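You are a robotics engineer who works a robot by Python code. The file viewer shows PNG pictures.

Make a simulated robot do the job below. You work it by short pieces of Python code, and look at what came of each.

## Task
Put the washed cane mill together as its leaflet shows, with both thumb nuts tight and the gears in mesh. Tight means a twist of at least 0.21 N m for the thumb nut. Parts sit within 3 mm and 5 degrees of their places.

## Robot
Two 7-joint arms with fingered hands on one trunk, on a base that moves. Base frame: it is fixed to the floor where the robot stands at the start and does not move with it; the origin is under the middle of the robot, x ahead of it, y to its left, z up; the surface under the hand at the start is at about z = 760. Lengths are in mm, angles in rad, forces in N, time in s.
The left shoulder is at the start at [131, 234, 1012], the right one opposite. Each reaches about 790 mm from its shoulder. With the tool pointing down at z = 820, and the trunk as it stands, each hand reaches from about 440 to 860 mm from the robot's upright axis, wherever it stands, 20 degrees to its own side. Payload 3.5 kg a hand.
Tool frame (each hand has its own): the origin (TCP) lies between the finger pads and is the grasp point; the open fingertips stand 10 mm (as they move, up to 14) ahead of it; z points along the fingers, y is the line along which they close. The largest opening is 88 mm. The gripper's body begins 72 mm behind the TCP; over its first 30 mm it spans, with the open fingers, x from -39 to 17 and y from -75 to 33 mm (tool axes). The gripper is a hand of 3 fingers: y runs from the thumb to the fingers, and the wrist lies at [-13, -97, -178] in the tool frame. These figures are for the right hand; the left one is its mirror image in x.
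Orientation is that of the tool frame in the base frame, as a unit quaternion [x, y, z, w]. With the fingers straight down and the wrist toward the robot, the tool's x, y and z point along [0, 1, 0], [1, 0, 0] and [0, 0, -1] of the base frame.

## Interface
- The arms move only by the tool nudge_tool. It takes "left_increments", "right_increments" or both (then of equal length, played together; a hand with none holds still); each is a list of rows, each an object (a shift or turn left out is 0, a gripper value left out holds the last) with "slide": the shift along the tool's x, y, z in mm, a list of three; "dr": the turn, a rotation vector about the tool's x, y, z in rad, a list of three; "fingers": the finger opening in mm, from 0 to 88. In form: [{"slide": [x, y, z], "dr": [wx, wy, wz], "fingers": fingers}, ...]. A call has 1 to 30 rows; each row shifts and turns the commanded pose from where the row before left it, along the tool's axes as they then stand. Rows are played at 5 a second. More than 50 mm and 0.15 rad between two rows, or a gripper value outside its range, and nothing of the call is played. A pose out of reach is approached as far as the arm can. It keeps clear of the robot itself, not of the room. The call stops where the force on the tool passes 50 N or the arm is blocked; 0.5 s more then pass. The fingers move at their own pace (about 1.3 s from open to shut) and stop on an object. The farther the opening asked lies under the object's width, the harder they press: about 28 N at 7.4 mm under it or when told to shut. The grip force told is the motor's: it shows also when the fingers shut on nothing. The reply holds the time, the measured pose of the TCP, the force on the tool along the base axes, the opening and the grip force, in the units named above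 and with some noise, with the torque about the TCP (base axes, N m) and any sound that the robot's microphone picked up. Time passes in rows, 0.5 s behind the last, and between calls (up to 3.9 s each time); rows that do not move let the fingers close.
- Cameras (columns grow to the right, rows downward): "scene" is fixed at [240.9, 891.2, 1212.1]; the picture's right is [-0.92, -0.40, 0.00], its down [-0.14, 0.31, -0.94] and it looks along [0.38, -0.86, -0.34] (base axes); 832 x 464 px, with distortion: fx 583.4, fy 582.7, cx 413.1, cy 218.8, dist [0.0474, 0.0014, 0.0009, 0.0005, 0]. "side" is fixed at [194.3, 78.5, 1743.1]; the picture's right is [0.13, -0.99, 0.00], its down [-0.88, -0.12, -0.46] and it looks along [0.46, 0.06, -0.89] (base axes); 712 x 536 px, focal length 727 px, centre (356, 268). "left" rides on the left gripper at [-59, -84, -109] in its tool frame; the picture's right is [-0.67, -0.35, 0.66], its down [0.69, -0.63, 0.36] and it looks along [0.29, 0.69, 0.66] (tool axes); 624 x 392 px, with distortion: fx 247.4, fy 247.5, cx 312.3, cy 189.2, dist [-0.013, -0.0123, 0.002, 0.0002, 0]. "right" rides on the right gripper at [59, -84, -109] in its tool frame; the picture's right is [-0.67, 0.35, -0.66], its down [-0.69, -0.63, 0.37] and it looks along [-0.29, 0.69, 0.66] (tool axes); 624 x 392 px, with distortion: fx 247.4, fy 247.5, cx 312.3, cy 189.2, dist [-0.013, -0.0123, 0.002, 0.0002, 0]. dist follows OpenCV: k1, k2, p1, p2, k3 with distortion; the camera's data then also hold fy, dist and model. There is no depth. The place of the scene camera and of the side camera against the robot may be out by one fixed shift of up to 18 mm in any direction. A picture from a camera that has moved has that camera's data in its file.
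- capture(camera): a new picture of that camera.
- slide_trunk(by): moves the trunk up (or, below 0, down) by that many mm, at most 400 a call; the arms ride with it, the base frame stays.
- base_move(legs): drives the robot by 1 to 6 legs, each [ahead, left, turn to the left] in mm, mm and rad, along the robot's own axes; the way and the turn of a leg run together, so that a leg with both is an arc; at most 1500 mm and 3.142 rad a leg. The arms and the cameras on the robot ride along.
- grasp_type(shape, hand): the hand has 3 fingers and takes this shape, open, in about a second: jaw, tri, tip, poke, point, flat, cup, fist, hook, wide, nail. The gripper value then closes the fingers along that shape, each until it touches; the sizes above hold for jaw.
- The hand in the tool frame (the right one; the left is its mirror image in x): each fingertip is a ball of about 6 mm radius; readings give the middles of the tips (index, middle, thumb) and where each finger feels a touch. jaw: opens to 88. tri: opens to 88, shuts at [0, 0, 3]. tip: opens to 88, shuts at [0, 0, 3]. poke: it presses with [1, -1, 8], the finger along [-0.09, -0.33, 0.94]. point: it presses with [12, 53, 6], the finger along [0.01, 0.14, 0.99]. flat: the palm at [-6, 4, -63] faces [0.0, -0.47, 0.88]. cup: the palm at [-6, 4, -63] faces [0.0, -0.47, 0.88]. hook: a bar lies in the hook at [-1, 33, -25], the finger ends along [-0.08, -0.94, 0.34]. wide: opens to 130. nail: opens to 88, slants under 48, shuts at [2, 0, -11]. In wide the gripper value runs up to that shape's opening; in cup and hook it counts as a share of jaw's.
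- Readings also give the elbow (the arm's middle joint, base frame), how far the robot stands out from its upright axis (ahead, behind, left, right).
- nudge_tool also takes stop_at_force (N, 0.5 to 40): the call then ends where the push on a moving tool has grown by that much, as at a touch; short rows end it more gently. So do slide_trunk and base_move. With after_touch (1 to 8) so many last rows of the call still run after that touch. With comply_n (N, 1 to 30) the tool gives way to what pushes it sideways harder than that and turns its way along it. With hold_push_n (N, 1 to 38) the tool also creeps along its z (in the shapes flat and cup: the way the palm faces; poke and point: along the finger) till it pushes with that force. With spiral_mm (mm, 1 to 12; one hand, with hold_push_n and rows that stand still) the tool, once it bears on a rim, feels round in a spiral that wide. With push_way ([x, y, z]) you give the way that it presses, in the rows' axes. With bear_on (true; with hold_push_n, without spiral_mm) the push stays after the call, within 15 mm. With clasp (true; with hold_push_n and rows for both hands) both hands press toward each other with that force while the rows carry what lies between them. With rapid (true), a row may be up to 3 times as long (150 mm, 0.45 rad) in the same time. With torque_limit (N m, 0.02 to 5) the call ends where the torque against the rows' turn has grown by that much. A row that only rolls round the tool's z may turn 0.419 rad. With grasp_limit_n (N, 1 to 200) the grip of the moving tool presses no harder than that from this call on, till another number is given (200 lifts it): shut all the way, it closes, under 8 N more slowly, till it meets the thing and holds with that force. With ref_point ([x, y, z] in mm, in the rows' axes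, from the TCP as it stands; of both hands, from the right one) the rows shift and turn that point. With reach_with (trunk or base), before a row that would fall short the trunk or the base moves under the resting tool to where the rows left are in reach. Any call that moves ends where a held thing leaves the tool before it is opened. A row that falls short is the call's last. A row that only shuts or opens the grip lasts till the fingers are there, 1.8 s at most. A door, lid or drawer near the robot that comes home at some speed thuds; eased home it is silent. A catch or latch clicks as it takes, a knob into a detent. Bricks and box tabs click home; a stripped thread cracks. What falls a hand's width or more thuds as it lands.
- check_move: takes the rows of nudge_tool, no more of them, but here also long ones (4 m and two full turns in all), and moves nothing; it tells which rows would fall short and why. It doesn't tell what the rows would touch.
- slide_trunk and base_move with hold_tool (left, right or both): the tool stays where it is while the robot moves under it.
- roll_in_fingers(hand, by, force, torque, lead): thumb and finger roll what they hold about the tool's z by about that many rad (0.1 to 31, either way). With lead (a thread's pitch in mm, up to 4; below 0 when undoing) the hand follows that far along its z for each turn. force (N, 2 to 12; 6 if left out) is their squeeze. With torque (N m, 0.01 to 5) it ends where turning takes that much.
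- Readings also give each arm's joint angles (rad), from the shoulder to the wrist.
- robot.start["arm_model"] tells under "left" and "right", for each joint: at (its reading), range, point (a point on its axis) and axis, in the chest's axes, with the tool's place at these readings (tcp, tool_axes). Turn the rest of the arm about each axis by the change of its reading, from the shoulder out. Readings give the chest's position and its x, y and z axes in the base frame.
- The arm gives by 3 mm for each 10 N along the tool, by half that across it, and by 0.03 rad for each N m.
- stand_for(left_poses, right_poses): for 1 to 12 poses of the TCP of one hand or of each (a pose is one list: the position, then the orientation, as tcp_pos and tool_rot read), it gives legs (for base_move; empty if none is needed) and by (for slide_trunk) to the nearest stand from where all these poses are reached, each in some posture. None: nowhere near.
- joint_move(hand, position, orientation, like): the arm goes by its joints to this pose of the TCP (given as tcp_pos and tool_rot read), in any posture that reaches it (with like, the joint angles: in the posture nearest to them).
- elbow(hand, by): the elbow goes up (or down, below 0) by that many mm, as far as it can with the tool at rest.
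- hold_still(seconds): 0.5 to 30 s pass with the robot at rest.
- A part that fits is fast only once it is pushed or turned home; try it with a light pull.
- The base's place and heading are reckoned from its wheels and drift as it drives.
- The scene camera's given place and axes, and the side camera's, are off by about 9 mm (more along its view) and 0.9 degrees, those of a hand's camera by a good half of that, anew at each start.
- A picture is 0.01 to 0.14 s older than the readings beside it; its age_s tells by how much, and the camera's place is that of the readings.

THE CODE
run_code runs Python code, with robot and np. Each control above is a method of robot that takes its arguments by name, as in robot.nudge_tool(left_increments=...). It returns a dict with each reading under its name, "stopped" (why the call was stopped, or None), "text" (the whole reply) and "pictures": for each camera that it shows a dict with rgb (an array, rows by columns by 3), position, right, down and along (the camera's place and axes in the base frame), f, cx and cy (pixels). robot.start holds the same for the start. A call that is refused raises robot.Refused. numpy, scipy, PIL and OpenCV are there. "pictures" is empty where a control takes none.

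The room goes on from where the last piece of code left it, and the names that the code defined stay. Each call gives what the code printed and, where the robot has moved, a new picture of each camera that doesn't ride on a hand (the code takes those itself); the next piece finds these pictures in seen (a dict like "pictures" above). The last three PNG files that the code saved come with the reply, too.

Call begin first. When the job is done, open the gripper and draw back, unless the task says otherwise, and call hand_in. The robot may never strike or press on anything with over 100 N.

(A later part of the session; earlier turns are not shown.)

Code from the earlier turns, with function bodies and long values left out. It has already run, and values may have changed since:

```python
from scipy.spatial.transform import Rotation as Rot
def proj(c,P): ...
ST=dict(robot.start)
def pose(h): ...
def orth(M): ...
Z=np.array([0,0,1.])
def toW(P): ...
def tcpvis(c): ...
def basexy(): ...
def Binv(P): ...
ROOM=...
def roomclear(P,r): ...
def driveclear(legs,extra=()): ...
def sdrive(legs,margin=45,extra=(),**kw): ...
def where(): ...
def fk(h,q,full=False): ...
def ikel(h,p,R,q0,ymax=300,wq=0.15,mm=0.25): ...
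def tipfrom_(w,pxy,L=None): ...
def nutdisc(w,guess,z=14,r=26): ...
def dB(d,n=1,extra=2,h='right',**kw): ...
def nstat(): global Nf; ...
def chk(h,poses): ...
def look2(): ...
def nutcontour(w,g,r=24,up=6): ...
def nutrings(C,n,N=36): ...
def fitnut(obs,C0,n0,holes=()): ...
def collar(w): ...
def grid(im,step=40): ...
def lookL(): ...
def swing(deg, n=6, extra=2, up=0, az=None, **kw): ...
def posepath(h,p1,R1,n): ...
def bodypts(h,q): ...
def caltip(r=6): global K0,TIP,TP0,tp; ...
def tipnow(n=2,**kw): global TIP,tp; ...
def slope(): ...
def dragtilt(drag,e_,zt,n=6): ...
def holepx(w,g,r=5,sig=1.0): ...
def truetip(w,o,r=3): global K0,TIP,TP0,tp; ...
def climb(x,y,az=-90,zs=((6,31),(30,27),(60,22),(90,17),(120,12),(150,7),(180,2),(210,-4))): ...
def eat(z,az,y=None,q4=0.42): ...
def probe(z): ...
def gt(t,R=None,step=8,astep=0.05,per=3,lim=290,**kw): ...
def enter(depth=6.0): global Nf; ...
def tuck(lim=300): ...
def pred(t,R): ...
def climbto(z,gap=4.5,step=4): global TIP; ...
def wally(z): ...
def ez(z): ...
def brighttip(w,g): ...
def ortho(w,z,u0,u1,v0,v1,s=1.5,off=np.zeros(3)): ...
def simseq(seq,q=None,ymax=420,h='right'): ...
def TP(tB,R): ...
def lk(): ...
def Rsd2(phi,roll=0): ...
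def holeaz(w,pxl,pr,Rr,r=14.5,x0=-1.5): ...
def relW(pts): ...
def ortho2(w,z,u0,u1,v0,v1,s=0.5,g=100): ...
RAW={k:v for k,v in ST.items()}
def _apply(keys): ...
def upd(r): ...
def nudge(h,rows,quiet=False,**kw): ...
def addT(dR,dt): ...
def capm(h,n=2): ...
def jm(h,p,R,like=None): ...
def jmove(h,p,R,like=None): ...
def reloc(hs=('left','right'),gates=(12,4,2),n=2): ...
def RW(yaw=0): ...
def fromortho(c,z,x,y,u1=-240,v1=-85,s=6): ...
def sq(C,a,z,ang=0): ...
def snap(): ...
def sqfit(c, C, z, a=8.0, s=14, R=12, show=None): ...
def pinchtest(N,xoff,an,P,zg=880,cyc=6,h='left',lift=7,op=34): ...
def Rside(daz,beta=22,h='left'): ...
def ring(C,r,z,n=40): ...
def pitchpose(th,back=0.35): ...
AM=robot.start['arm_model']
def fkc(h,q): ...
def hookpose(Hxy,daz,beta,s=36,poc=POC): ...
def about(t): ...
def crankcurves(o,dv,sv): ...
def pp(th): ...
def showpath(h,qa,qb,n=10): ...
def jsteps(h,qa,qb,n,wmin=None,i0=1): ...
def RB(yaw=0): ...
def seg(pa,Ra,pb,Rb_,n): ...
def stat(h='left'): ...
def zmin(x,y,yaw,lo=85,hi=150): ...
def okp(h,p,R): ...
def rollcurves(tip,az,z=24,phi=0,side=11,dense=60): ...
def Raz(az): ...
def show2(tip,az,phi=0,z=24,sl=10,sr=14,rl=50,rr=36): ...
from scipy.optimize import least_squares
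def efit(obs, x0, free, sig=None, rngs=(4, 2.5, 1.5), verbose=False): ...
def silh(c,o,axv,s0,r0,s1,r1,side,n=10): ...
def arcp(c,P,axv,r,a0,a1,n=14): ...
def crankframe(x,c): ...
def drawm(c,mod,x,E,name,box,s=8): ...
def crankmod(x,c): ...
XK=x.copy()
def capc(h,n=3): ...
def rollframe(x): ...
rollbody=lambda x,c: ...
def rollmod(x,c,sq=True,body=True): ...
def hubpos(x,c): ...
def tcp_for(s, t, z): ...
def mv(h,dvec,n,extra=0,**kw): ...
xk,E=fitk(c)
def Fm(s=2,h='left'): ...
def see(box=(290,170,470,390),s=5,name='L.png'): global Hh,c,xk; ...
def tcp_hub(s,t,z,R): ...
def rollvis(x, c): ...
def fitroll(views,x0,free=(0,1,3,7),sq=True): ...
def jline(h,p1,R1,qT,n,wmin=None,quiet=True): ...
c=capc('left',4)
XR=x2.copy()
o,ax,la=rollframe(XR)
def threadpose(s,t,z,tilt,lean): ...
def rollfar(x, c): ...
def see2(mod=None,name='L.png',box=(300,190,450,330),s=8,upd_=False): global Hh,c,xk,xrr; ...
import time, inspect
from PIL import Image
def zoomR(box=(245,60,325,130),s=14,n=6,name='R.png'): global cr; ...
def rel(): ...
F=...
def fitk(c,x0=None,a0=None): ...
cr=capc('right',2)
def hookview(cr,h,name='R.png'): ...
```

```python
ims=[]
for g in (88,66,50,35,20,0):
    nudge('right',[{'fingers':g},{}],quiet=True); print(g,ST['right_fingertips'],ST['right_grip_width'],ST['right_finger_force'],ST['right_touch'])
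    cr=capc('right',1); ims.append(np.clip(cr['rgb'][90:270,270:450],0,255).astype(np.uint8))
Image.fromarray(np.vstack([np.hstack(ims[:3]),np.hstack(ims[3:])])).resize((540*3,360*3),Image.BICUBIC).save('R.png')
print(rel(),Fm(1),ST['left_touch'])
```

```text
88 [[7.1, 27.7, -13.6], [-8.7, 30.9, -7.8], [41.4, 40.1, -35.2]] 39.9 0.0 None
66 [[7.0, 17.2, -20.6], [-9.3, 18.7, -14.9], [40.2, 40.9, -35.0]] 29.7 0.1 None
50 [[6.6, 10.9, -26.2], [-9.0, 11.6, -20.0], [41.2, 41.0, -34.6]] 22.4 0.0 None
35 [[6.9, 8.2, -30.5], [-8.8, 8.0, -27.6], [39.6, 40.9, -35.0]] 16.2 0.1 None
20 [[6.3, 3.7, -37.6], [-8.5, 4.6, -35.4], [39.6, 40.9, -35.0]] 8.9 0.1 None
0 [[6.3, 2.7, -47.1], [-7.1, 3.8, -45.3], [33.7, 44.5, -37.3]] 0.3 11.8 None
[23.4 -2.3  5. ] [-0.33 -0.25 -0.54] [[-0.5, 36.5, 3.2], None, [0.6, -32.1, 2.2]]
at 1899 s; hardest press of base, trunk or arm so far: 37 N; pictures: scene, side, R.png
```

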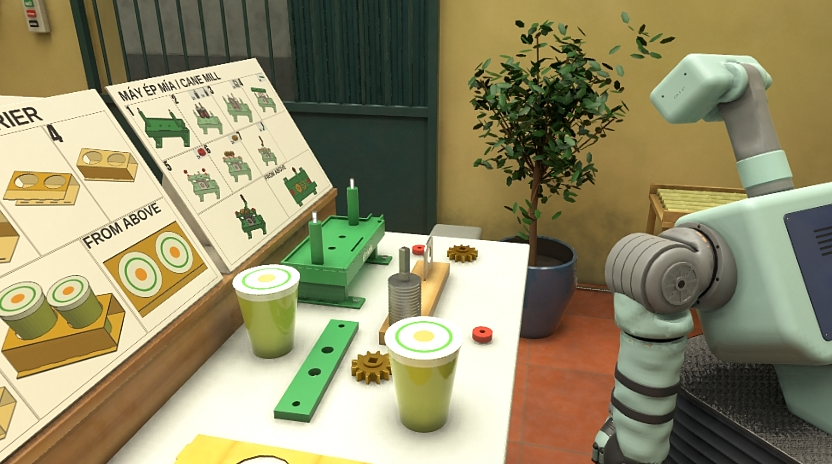

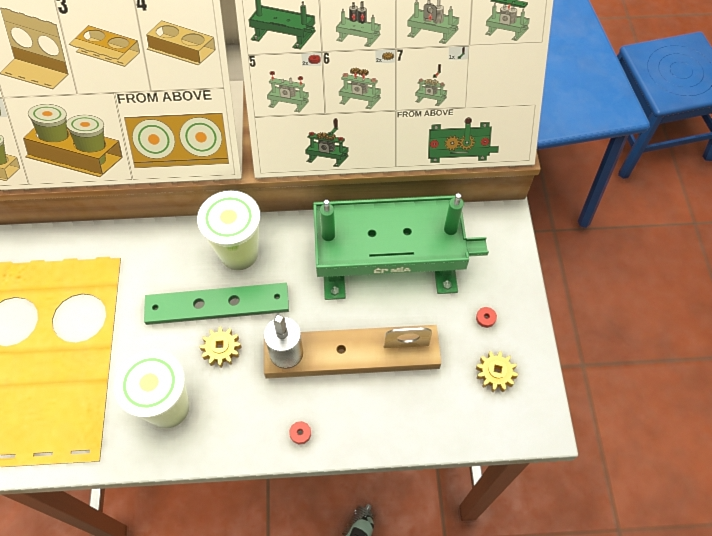

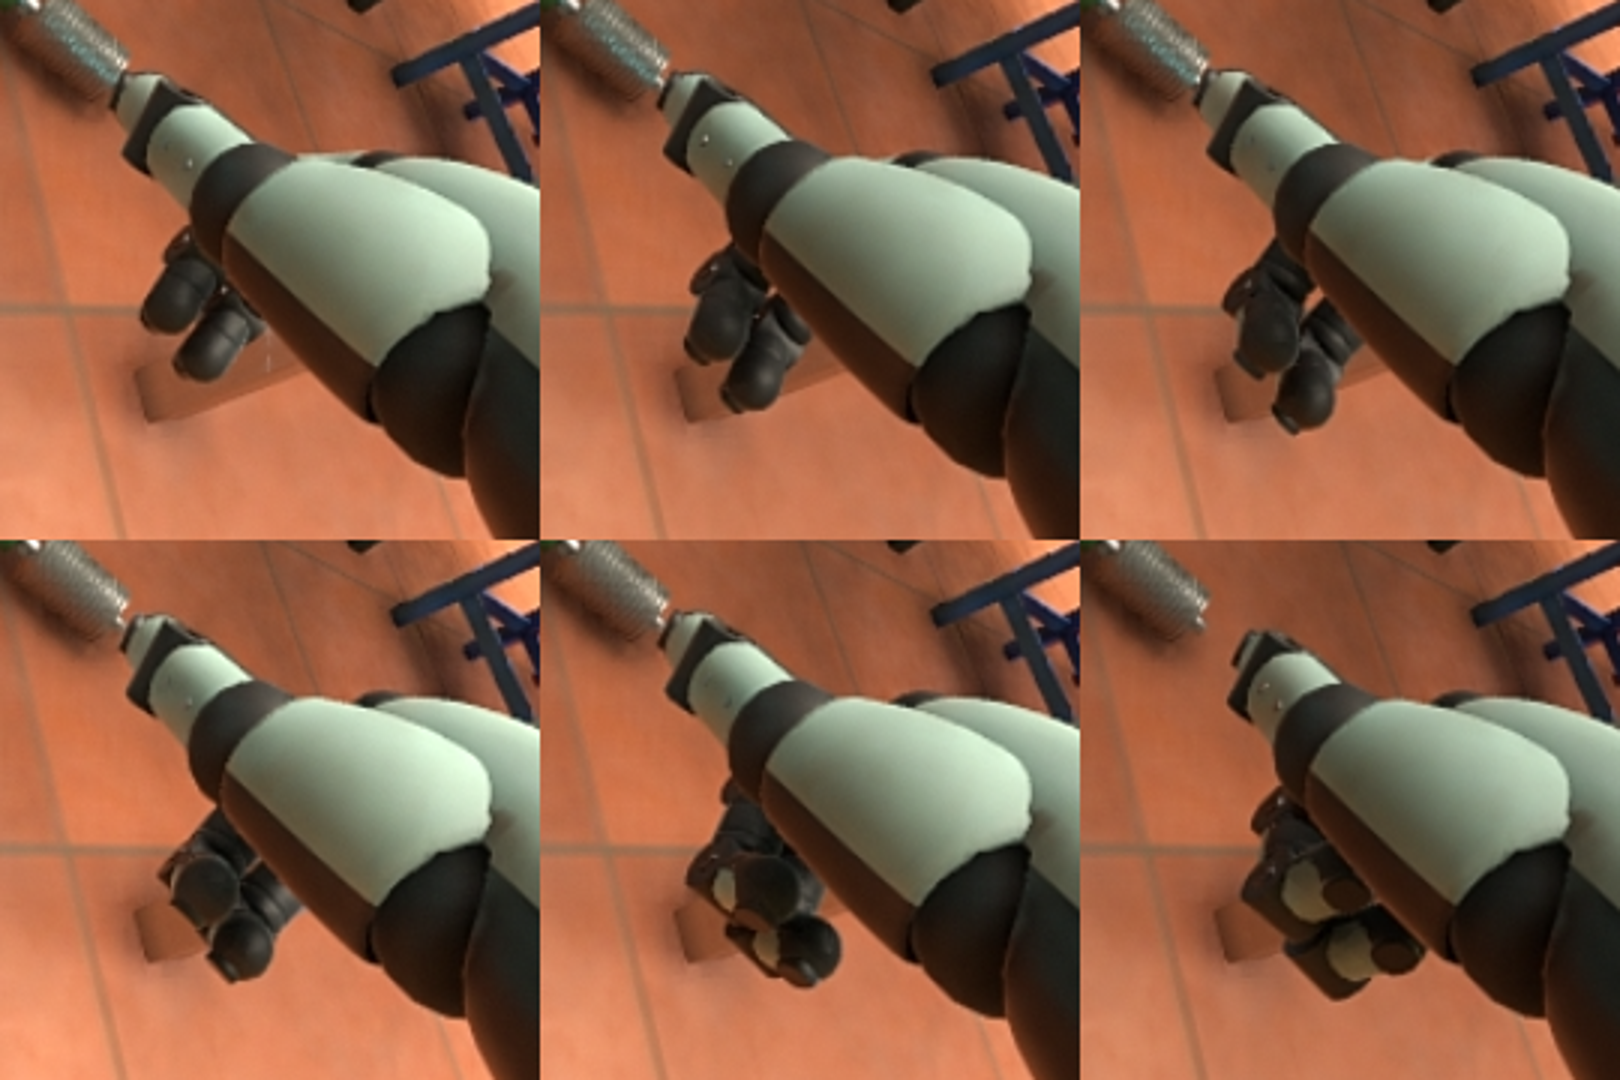

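```python
o,ax,la=rollframe(XR)
print('roller tip uv',toW(o).round(0),'B',Binv(o).round(0)); where()
Hc=np.r_[o[:2],24.0]+40*ax+80.2*(np.cos(np.radians(11))*Z-np.sin(np.radians(11))*la)
print('handle',toW(Hc).round(0),Binv(Hc).round(0))
def cagepose(Hc,th,depth=13,ax_=None):
    a=ax if ax_ is None else ax_; l=np.cross(Z,a)
    R0=np.column_stack([-a,l,-Z]); R=Rot.from_rotvec(-a*np.radians(th)).as_matrix()@R0
    return Hc+depth*R[:,2],R
Rb=basexy()[1]
qc=np.array(ST['left_joint angles'])
for sh in ([70,0],[90,10],[110,10]):
  for th in (15,22,29):
    p,R=cagepose(Hc,th); p=p-Rb@np.r_[sh,0]
    wr=p+R@np.array([13,-97,-178.])
    q,e,el=ikel('left',p,R,qc+np.array([0,0,0,0,1.0,0,0]))
    print(sh,th,'wrist B',Binv(wr).round(0),'q',q.round(2),'err',e,'elb',el,'zy',R[:,2].round(2))
print(np.array(AM['left']['range']).round(2).tolist())
```

```text
roller tip uv [-350.   99.   24.] B [248. 375.  24.]
base uv [-798.   62.] hd -51.9
handle [-325.   64.  103.] [291. 373. 103.]
[70, 0] 15 wrist B [225. 320. 287.] q [ 0.56 -0.02  1.24  0.45  1.85  0.37 -1.29] err 0.0 elb [180. 251. 562.] zy [-0.1  -0.24 -0.97]
[70, 0] 22 wrist B [217. 342. 292.] q [ 0.6   0.22  0.24  0.03  2.61  0.23 -0.94] err 4.8 elb [218. 296. 571.] zy [-0.15 -0.34 -0.93]
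[70, 0] 29 wrist B [210. 364. 294.] q [ 0.52  0.05  1.21  0.46 -0.08 -0.42  1.1 ] err 0.0 elb [171. 273. 563.] zy [-0.19 -0.45 -0.87]
[90, 10] 15 wrist B [205. 310. 287.] q [ 0.46 -0.04  0.97  0.51  2.02  0.42 -1.24] err 0.0 elb [155. 244. 562.] zy [-0.1  -0.24 -0.97]
[90, 10] 22 wrist B [197. 332. 292.] q [ 0.57  0.2   0.07  0.03  2.61  0.21 -0.76] err 7.8 elb [207. 288. 568.] zy [-0.15 -0.34 -0.93]
[90, 10] 29 wrist B [190. 354. 294.] q [ 0.49 -0.01  1.27  0.53 -0.04 -0.42  1.  ] err 0.0 elb [158. 257. 562.] zy [-0.19 -0.45 -0.87]
[110, 10] 15 wrist B [185. 310. 287.] q [ 0.43 -0.06  1.02  0.53  2.02  0.37 -1.26] err 0.0 elb [145. 240. 563.] zy [-0.1  -0.24 -0.97]
[110, 10] 22 wrist B [177. 332. 292.] q [ 0.53  0.2  -0.05  0.03  2.6   0.18 -0.61] err 8.5 elb [196. 285. 566.] zy [-0.15 -0.34 -0.93]
[110, 10] 29 wrist B [170. 354. 294.] q [ 0.44 -0.01  1.19  0.54  0.05 -0.41  0.98] err 0.0 elb [143. 257. 563.] zy [-0.19 -0.45 -0.87]
[[-1.15, 2.97], [-0.4, 2.57], [-2.57, 2.57], [0.03, 2.51], [-2.86, 2.86], [-2.86, 2.86], [-3.0, 3.0]]
at 1899 s; hardest press of base, trunk or arm so far: 37 N; pictures: none, as the robot has not moved
```

```python
nudge('right',[{'fingers':88},{}],quiet=True)
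def rotabout(h,axis,pt,deg,n=3,extra=1,dv=np.zeros(3),**kw):
    p,R=pose(h); Q=Rot.from_rotvec(np.array(axis)*np.radians(deg)).as_matrix(); p1=pt+Q@(p-pt)+dv; rows=[]; pa,Ra=p,R
    for i in range(1,n+1):
        Qi=Rot.from_rotvec(np.array(axis)*np.radians(deg)*i/n).as_matrix(); pb=pt+Qi@(p-pt)+np.array(dv)*i/n; Rb_=Qi@R
        rows.append({'slide':[float(t) for t in Ra.T@(pb-pa)],'dr':[float(t) for t in Rot.from_matrix(Ra.T@Rb_).as_rotvec()]}); pa,Ra=pb,Rb_
    return nudge(h,rows+[{}]*extra,quiet=True,**kw)
print(rel(),Fm(3))
oc=np.r_[o[:2],27.0]
rotabout('left',ax,oc,1.5); print(rel(),Fm(3),ST['left_torque'])
rotabout('left',ax,oc,1.2); print(rel(),Fm(3),ST['left_torque'])
see2(rollfar); zoomR()
```

```text
[23.4 -2.3  5. ] [-0.32 -0.3  -0.49]
[22.6 -4.4  4.9] [-0.61  0.1  -4.11] [-0.04, 0.003, 0.0]
[24.2 -4.7  5.1] [-0.6   0.19 -2.09] [-0.019, 0.021, 0.01]
crank [ -2.4 -35.3   5.5  -0.9   0.2  -5.9] | hub s,t,z [18.2 -2.  26.8] lean 9.1 pitch -0.8 yaw -0.2 | roller moved [ 0.4 -0.   0.2]
at 1911 s; hardest press of base, trunk or arm so far: 37 N; pictures: scene, side, L.png, R.png
```

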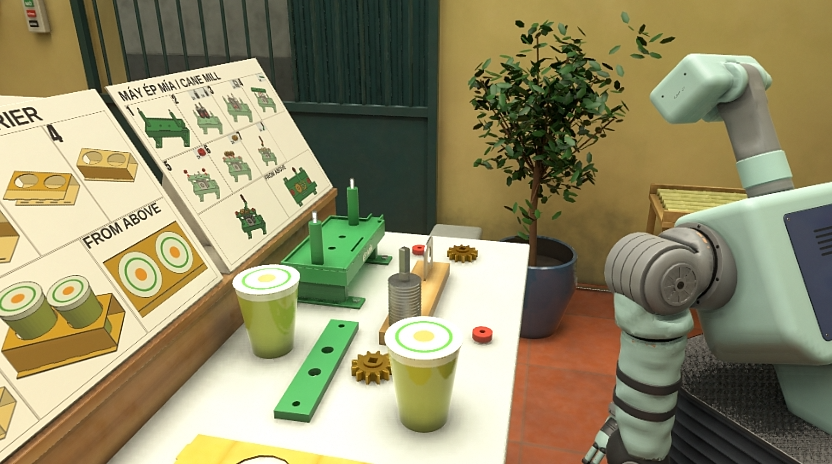

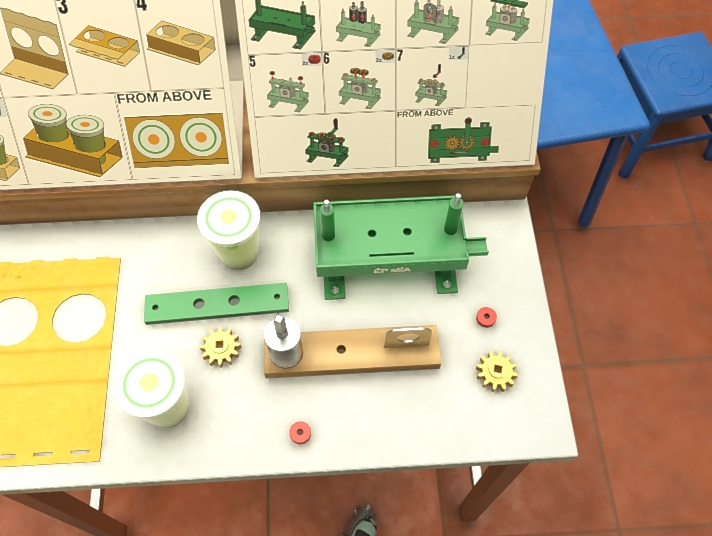

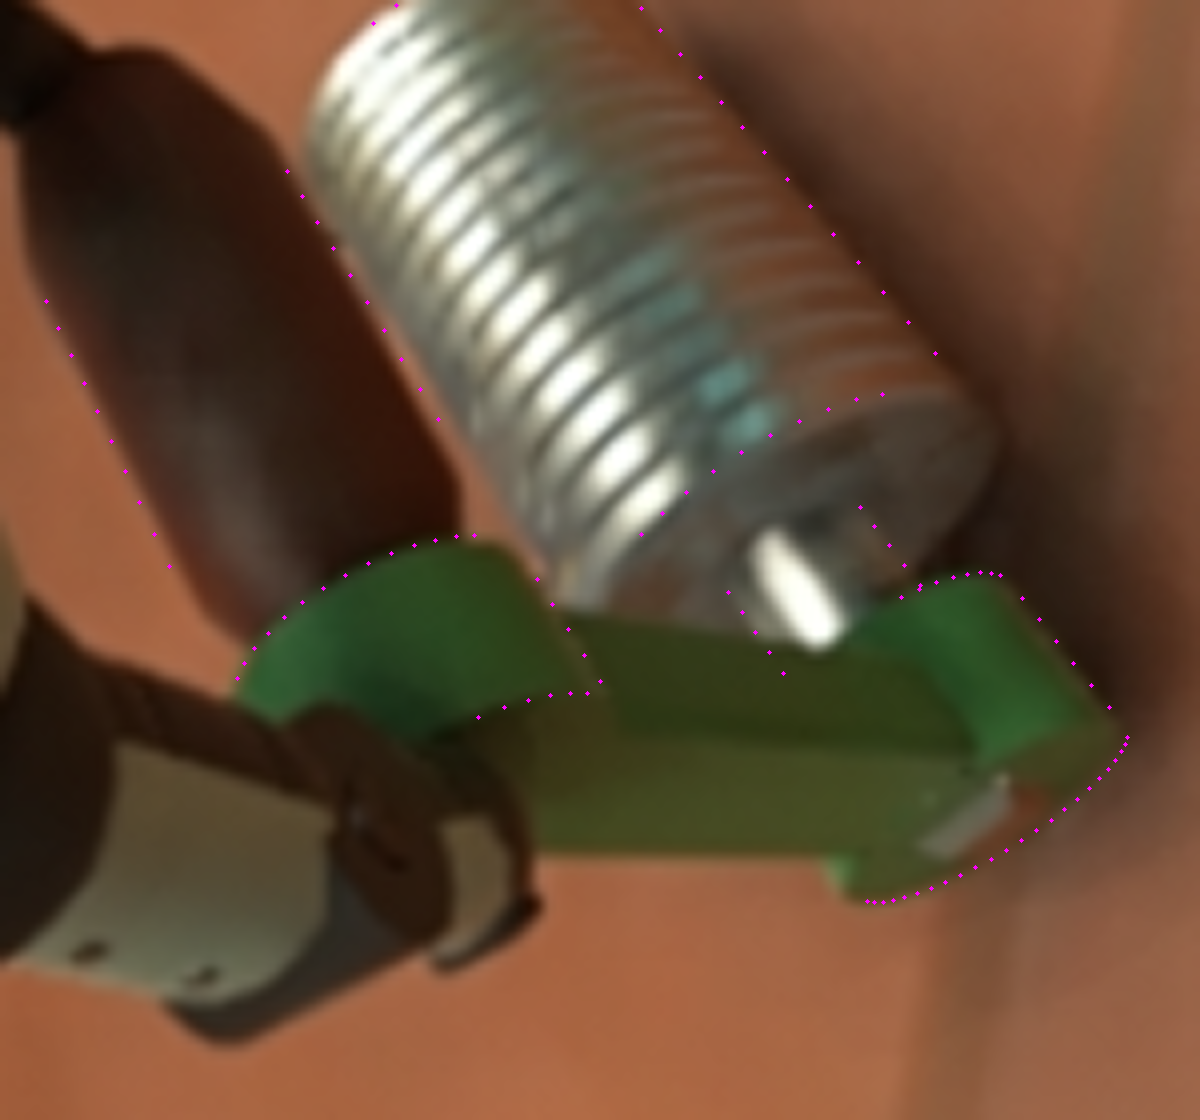

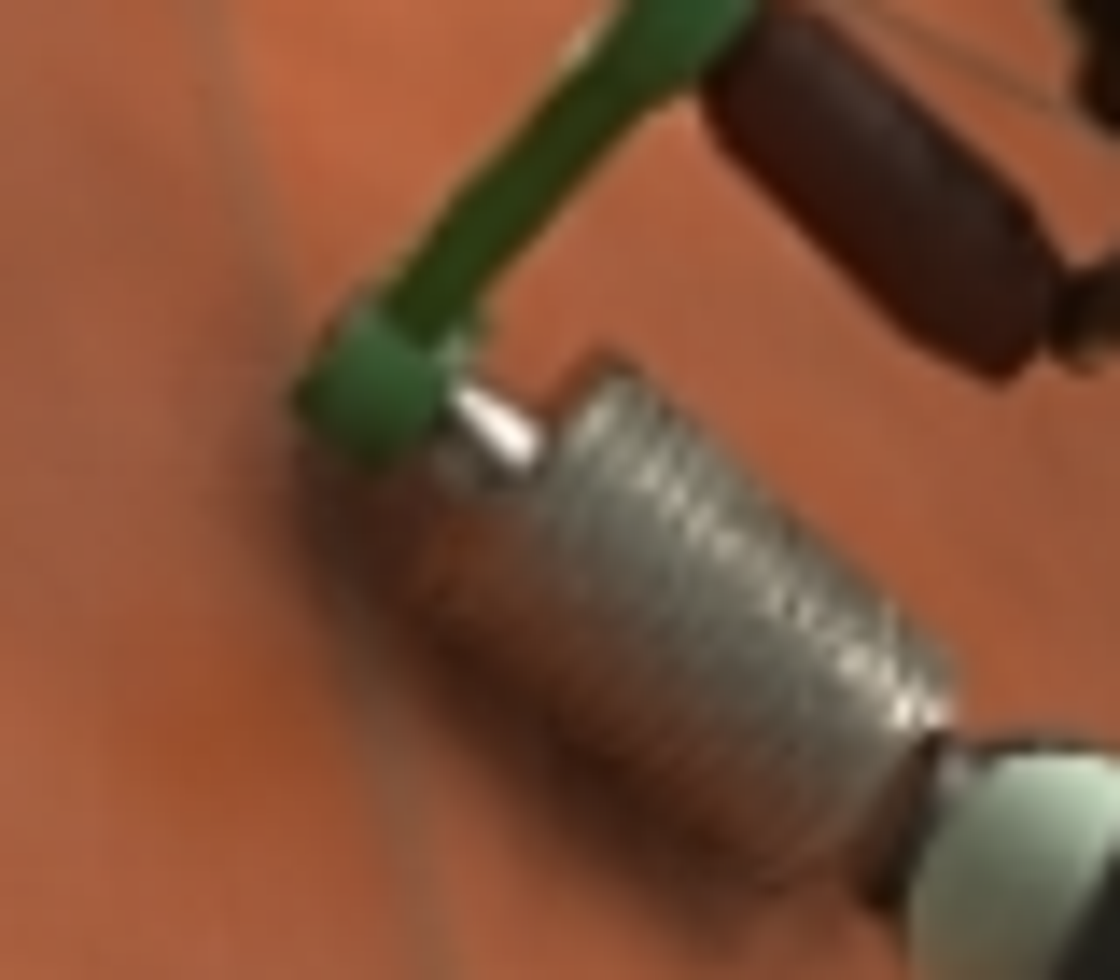

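```python
for gl in (10,4):
    nudge('left',[{'fingers':0},{},{},{}],quiet=True,grasp_limit_n=gl); print(gl,ST['left_grip_width'],ST['left_finger_force'],Fm(1.5),ST['left_touch'])
if not ST['stopped']:
    nudge('left',[{'fingers':70},{},{},{}],quiet=True); print(ST['left_grip_width'],ST['left_finger_force'],Fm(1.5),ST['left_touch'])
see2(rollfar); zoomR(box=(245,40,345,130),s=11)
```

```text
10 64.6 10.2 [-0.13  0.2  -1.84] [[0.3, 36.9, 2.8], None, [0.4, -32.1, 3.3]]
4 62.8 4.0 [ 0.18  0.04 -1.92] [[0.5, 36.6, 2.8], None, [0.0, -31.5, 3.0]]
67.4 0.1 [-0.1   0.    0.05] None
crank [ -8.  -35.3   5.5  -0.8   0.   -1.9] | hub s,t,z [18.2 -2.1 26.8] lean 13.1 pitch -0.7 yaw 0.1 | roller moved [0.2 0.1 0.1]
at 1920 s; hardest press of base, trunk or arm so far: 37 N; pictures: scene, side, L.png, R.png
```

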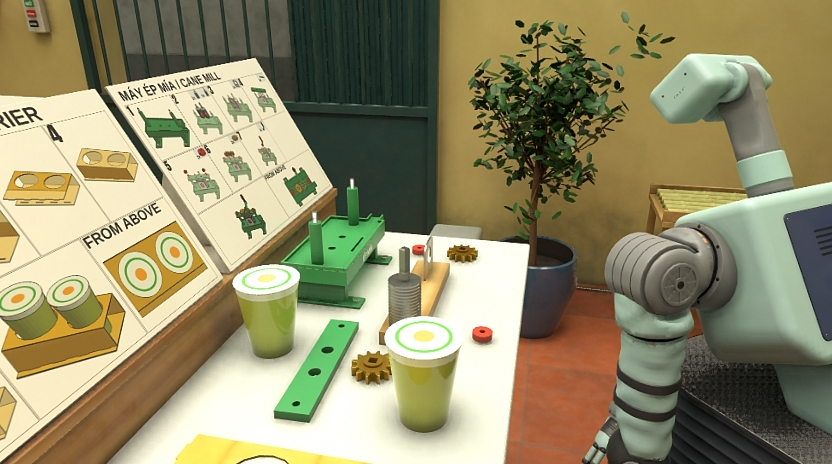

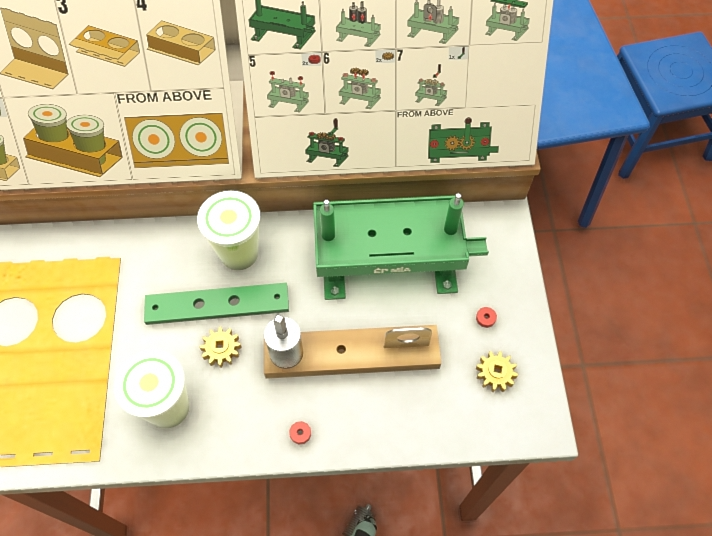

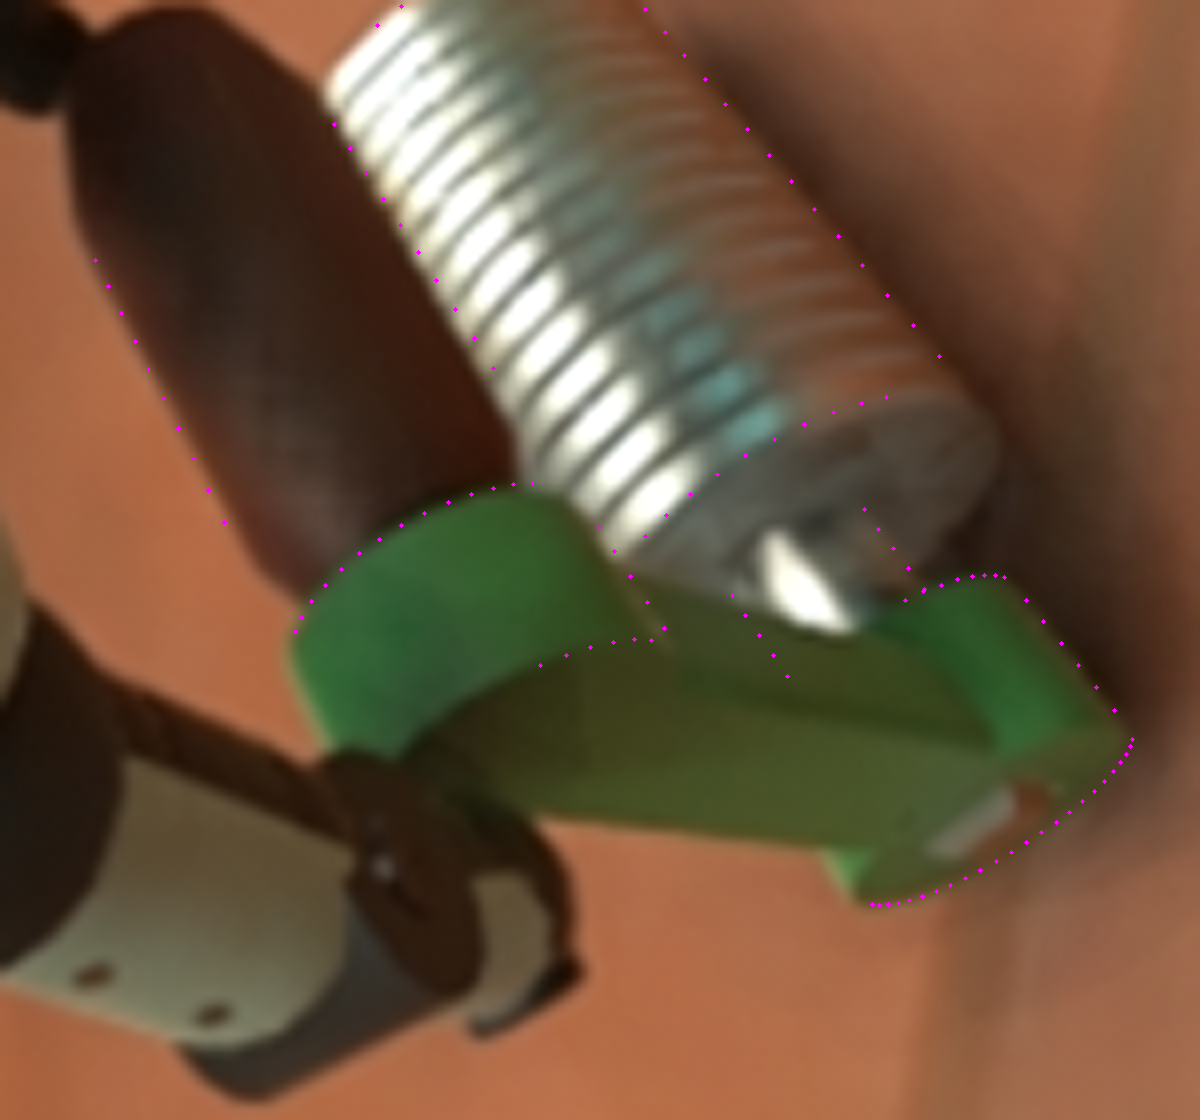

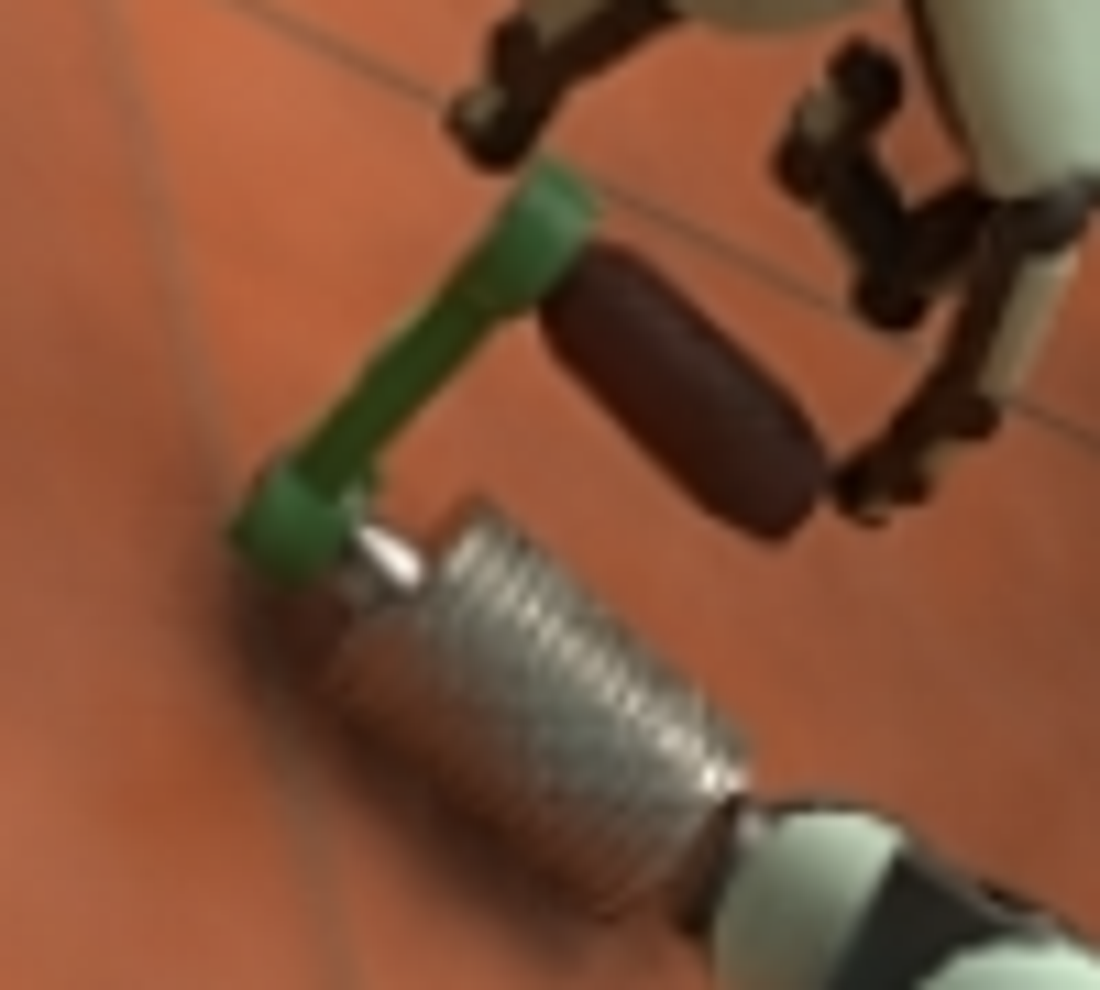

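```python
ok_,dv_,sv_,av_=crankframe(xk,c); print('boss back centre s,t,z',np.round([(ok_-o)@ax,(ok_-o)@la,ok_[2]],1))
KB=(ok_.copy(),dv_.copy(),sv_.copy())
nudge('left',[{'fingers':88},{},{}],quiet=True); print(ST['left_grip_width'],Fm(0.5))
mv('left',12*Z,2,0); print(ST['stopped'],ST['left_touch'])
if not ST['stopped']:
    mv('left',48*Z,4,1); stat('left')
    upd(robot.grasp_type(shape='tri',hand='left')); print(ST['left_fingertips'])
zoomR(box=(235,10,355,130),s=8,n=2)
print(driveclear([[80,0,0]]))
```

```text
boss back centre s,t,z [  1.7 -20.2 104.7]
85.8 [-0.29 -0.28 -0.15]
None None
left B [287.2 373.  174.2] q [ 0.06  0.23 -0.1   1.16  1.9   0.49 -1.79] elb [ 49. 308. 593.] clr (np.float64(111.35898650025968), 'roller') w 85.8 
[[-6.6, 49.3, 2.2], [8.1, 46.2, 4.2], [0.3, -50.0, 1.1]]
(52, 'roller', 0, array([210., 195.,  40.]))
at 1926 s; hardest press of base, trunk or arm so far: 37 N; pictures: scene, side, R.png
```

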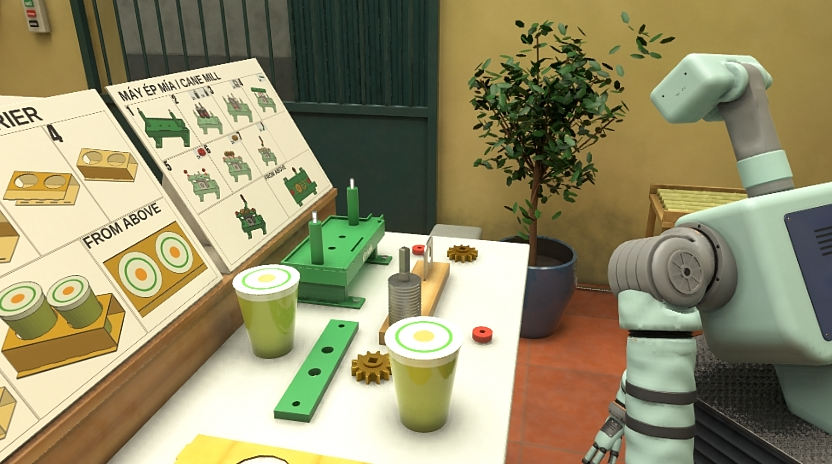

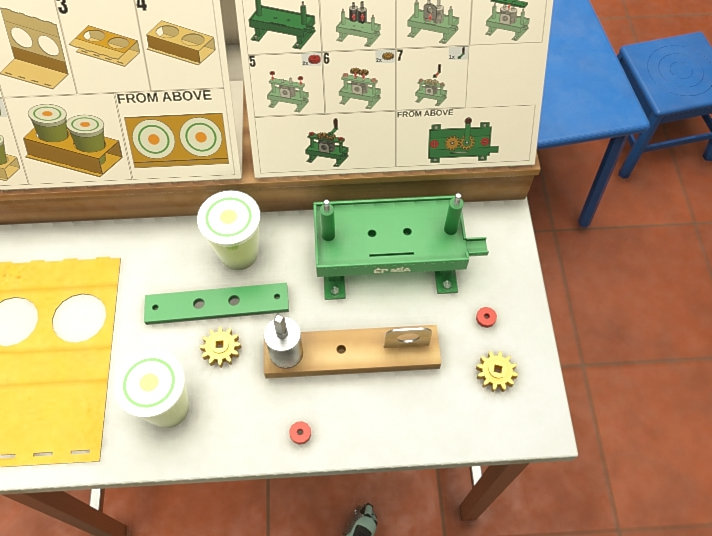

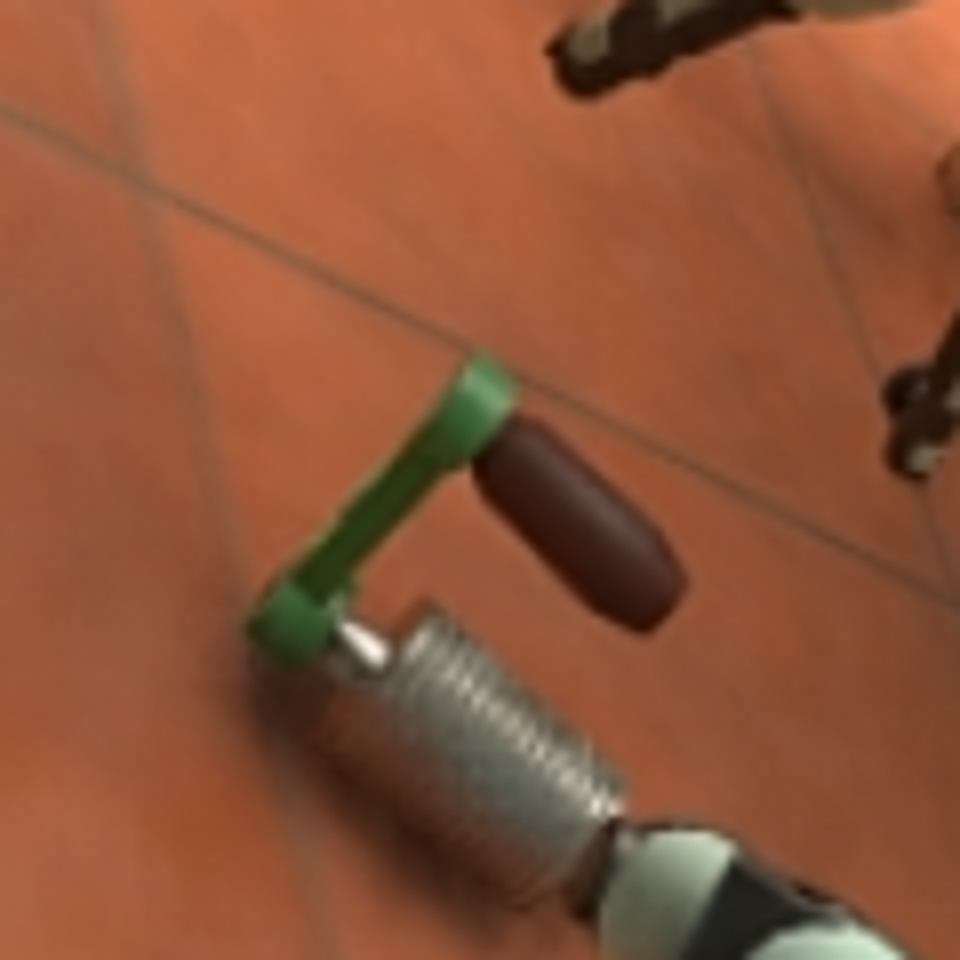

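```python
ROOM['roller']=((-365,5,0),(-235,118,50)); ROOM['crank']=((-365,35,50),(-290,100,118))
Hc=KB[0]+39*KB[2]; print('handle',np.round([(Hc-o)@ax,(Hc-o)@la,Hc[2]],1))
Rb=basexy()[1]; SH=np.array([80,0,0.])
pC,RC=cagepose(Hc,27)
qC,e,el=ikel('left',pC-Rb@SH,RC,np.array([0.5,0.03,1.24,0.5,-0.06,-0.42,1.05])); print('final',qC.round(2),e,el,Binv(pC-Rb@SH).round(0))
Q=[qC]
for dz in (25,50,80,120):
    q,e,el=ikel('left',pC-Rb@SH+dz*Z,RC,Q[-1],ymax=290); Q.append(q); print(dz,q.round(2),e,el)
qc=np.array(ST['left_joint angles'])
for t in np.linspace(0,1,9):
    q=qc+(Q[-1]-qc)*t; p,R,ps=fk('left',q,True); print(round(t,2),Binv(p).round(0),Binv(ps[3]).round(0),min((round(roomclear(P,r)[0]),roomclear(P,r)[1]) for P,r in bodypts('left',q)))
```

```text
handle [ 40.7 -20.1 105.2]
final [ 0.51 -0.02  1.26  0.55 -0.16 -0.43  1.12] 0.0 [164. 254. 563.] [215. 363.  94.]
25 [ 0.44 -0.15  1.21  0.87 -0.02 -0.63  1.12] 0.0 [141. 216. 565.]
50 [ 0.26 -0.15  0.84  1.08  0.11 -0.8   1.4 ] 0.0 [ 94. 216. 573.]
80 [ 0.13 -0.15  0.67  1.29  0.19 -0.94  1.55] 0.0 [ 61. 215. 582.]
120 [ 0.01 -0.15  0.55  1.51  0.28 -1.11  1.66] 0.0 [ 29. 214. 596.]
0.0 [288. 375. 177.] [ 50. 309. 593.] (44, 'crank')
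0.12 [327. 348. 193.] [ 47. 297. 591.] (57, 'crank')
0.25 [349. 322. 209.] [ 44. 285. 590.] (78, 'crank')
0.38 [356. 302. 219.] [ 41. 274. 590.] (98, 'legFR')
0.5 [349. 291. 223.] [ 39. 262. 590.] (101, 'legFR')
0.62 [331. 291. 221.] [ 36. 250. 591.] (89, 'crank')
0.75 [302. 303. 216.] [ 34. 238. 592.] (61, 'crank')
0.88 [264. 328. 211.] [ 31. 226. 594.] (52, 'crank')
1.0 [215. 363. 214.] [ 29. 214. 596.] (76, 'crank')
at 1926 s; hardest press of base, trunk or arm so far: 37 N; pictures: none, as the robot has not moved
```

```python
def ikey(h,p,R,q0,ey=270,mm=0.25):
    s=1 if h=='left' else -1; lo,hi=np.array(AM[h]['range']).T
    def f(q):
        a,b,ps=fk(h,q,True); m=np.minimum(q-lo,hi-q)
        return np.r_[(a-p)*3,600*Rot.from_matrix(orth(R@b.T)).as_rotvec(),np.maximum(0,mm-m)*10,0.05*(q-q0),(s*Binv(ps[3])[1]-ey)*0.05]
    q=least_squares(f,np.clip(q0,lo+.02,hi-.02),bounds=(lo,hi),max_nfev=80).x; a,b,ps=fk(h,q,True)
    return q,round(float(np.linalg.norm(a-p)),1),Binv(ps[3]).round(0)
Q=[qC]
for dz in (0,25,50,80,120):
    q,e,el=ikey('left',pC-Rb@SH+dz*Z,RC,Q[-1],280); Q.append(q); print(dz,q.round(2),e,el)
mv('left',35*Z,2,0); stat('left')
qc=np.array(ST['left_joint angles'])
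print(min(min((round(roomclear(P,r)[0]),roomclear(P,r)[1]) for P,r in bodypts('left',qc+(Q[-1]-qc)*t)) for t in np.linspace(0,1,12)))
if not ST['stopped']:
    p,R=fk('left',Q[-1]); jm('left',p,R,like=Q[-1]); stat('left')
print(driveclear([[80,0,0]]))
zoomR(box=(225,0,365,140),s=7,n=2)
```

```text
0 [ 0.37  0.1   0.56  0.54  0.04 -0.47  1.64] 0.0 [139. 280. 566.]
25 [ 0.21  0.1   0.34  0.86  0.17 -0.67  1.82] 0.0 [ 90. 280. 574.]
50 [ 0.11  0.1   0.28  1.07  0.23 -0.81  1.89] 0.0 [ 60. 280. 583.]
80 [ 0.01  0.1   0.24  1.28  0.29 -0.95  1.95] 0.0 [ 33. 280. 594.]
120 [-0.09  0.1   0.22  1.5   0.36 -1.1   2.  ] 0.0 [  5. 280. 609.]
left B [288.1 372.9 208.5] q [-0.04  0.26 -0.13  1.39  2.1   0.58 -2.04] elb [ 23. 317. 606.] clr (np.float64(78.80821320109295), 'crank') w 85.6 
(53, 'crank')
left B [214.2 363.1 214. ] q [-0.1   0.13  0.19  1.51  0.37 -1.1   2.03] elb [ -1. 287. 615.] clr (np.float64(78.02409394164269), 'crank') w 85.6 
(61, 'crank', 0, array([200., 404., 194.]))
at 1930 s; hardest press of base, trunk or arm so far: 37 N; pictures: scene, side, R.png
```

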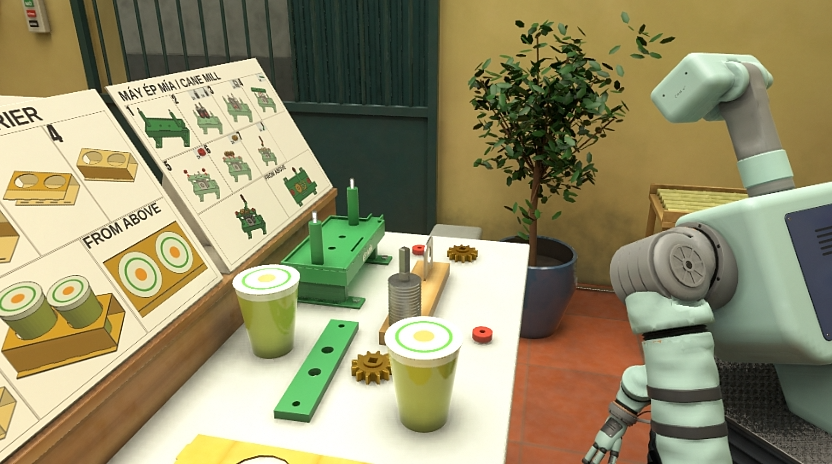

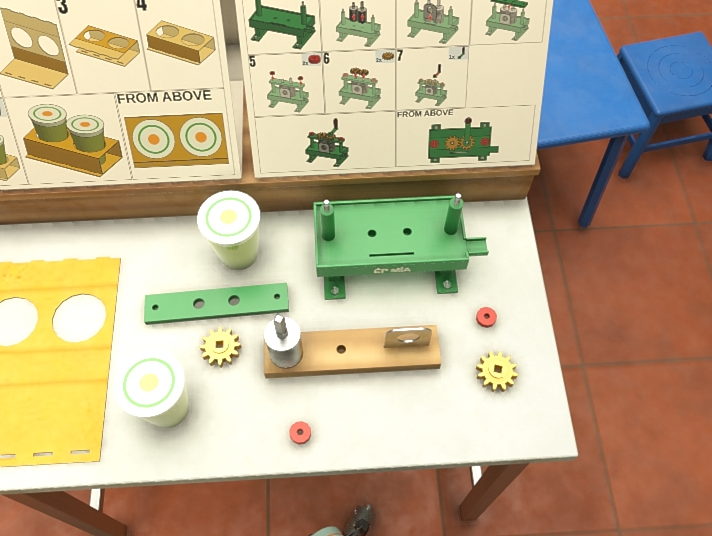

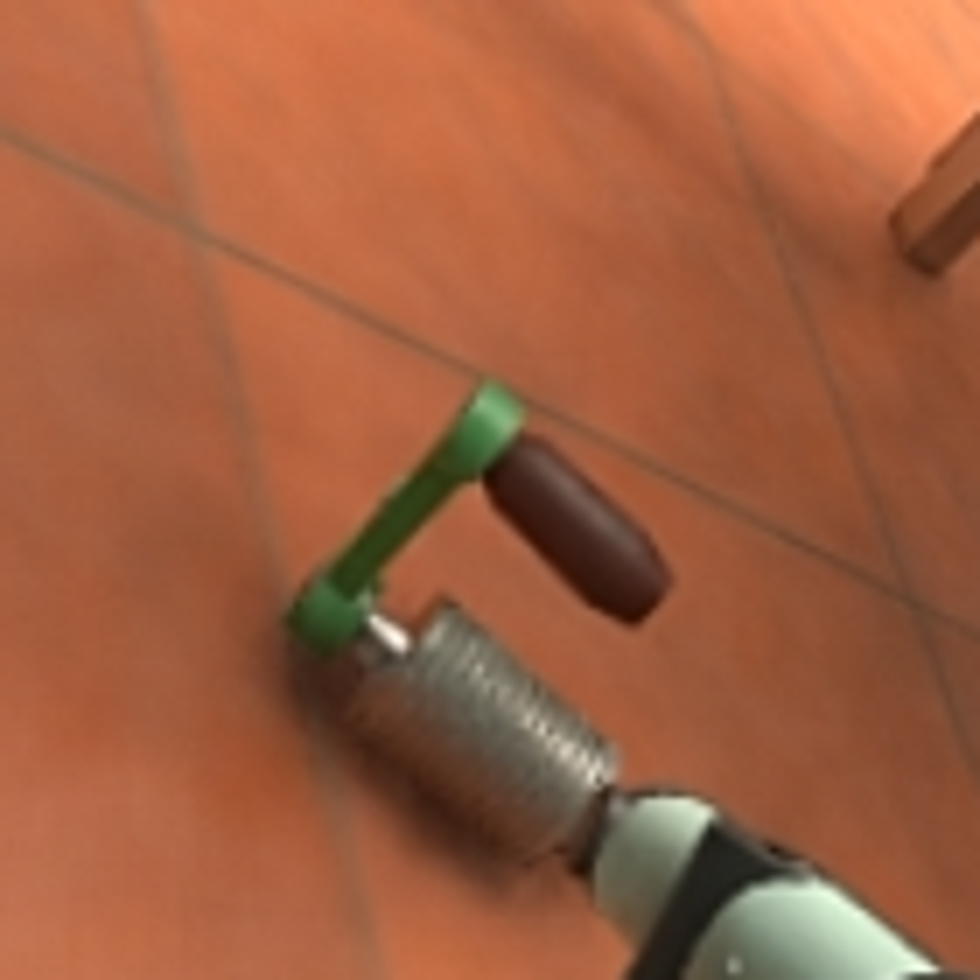

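```python
sdrive([[80,0,0]],margin=40); where(); stat('left')
def asmframe(x):
    # x: tip x,y, z of axis, az(deg), lean(deg), pitch(deg, pin down), s of boss back
    az=np.radians(x[3]); a=np.array([np.cos(az),np.sin(az),0]); l=np.cross(Z,a); pt=np.radians(x[5]); a2=a*np.cos(pt)-Z*np.sin(pt); up=np.cross(a2,l)
    dv=-np.cos(np.radians(x[4]))*up+np.sin(np.radians(x[4]))*l; oo=np.array(x[:3])
    return oo,a2,l,dv,oo+x[6]*a2-80.2*dv
def ring(cn,a,r,n=40):
    e1=np.cross(a,Z if abs(a[2])<.9 else np.array([1,0,0.])); e1/=np.linalg.norm(e1); e2=np.cross(a,e1); t=np.linspace(0,2*np.pi,n,endpoint=False)
    return cn+r*(np.outer(np.cos(t),e1)+np.outer(np.sin(t),e2))
def asmpts(x,c):
    oo,a,l,dv,bo=asmframe(x)
    return np.vstack([ring(oo+35*a,a,23.7),ring(oo+104*a,a,23.7),ring(oo+x[6]*a,a,14.3,24),ring(oo+(x[6]+16)*a,a,14.3,24),ring(bo,a,11.2,24),ring(bo+12*a,a,11.2,24),ring(bo+66*a,a,8,16),
        silh(c,bo,a,22,11.2,54,11.2,1),silh(c,bo,a,22,11.2,54,11.2,-1),silh(c,oo,a,35,23.7,104,23.7,1),silh(c,oo,a,35,23.7,104,23.7,-1)])
from PIL import ImageDraw
def ov(c,P,name,s=6,pad=25,box=None,P2=None):
    uv=proj(c,P); 
    if box is None: box=tuple(int(v) for v in np.r_[np.maximum(uv.min(0)-pad,0),np.minimum(uv.max(0)+pad,c['rgb'].shape[1::-1])])
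    s=min(s,1800//(box[2]-box[0]),1500//(box[3]-box[1]))
    im=Image.fromarray(np.clip(c['rgb'],0,255).astype(np.uint8)).crop(box); im=im.resize((im.width*s,im.height*s),Image.BICUBIC); d=ImageDraw.Draw(im)
    for PP,col in ((P,(255,0,255)),(P2,(0,255,255))):
        if PP is None: continue
        for u in (proj(c,PP)-box[:2]+0.5)*s: d.ellipse([u[0]-1.5,u[1]-1.5,u[0]+1.5,u[1]+1.5],fill=col)
    im.save(name); return box
XA=np.array([o[0],o[1],25.0,XR[3],14.2,0,1.8])
c=capc('left',4); cr=capc('right',4); ov(c,asmpts(XA,c),'L.png',8); ov(cr,asmpts(XA,cr),'R.png',10)
```

```text
clearance (61, 'crank', 0, array([200., 404., 194.]))
base [1.87, -25.77, -0.72067] stop None [489.0, 265.0, 429.0, 317.0]
base uv [-748.    5.] hd -51.6
left B [219.6 359.1 213.6] q [-0.1   0.13  0.19  1.52  0.37 -1.1   2.03] elb [  5. 285. 611.] clr (np.float64(60.987316338583184), 'crank') w 85.6
at 1932 s; hardest press of base, trunk or arm so far: 37 N; pictures: scene, side, L.png, R.png
```

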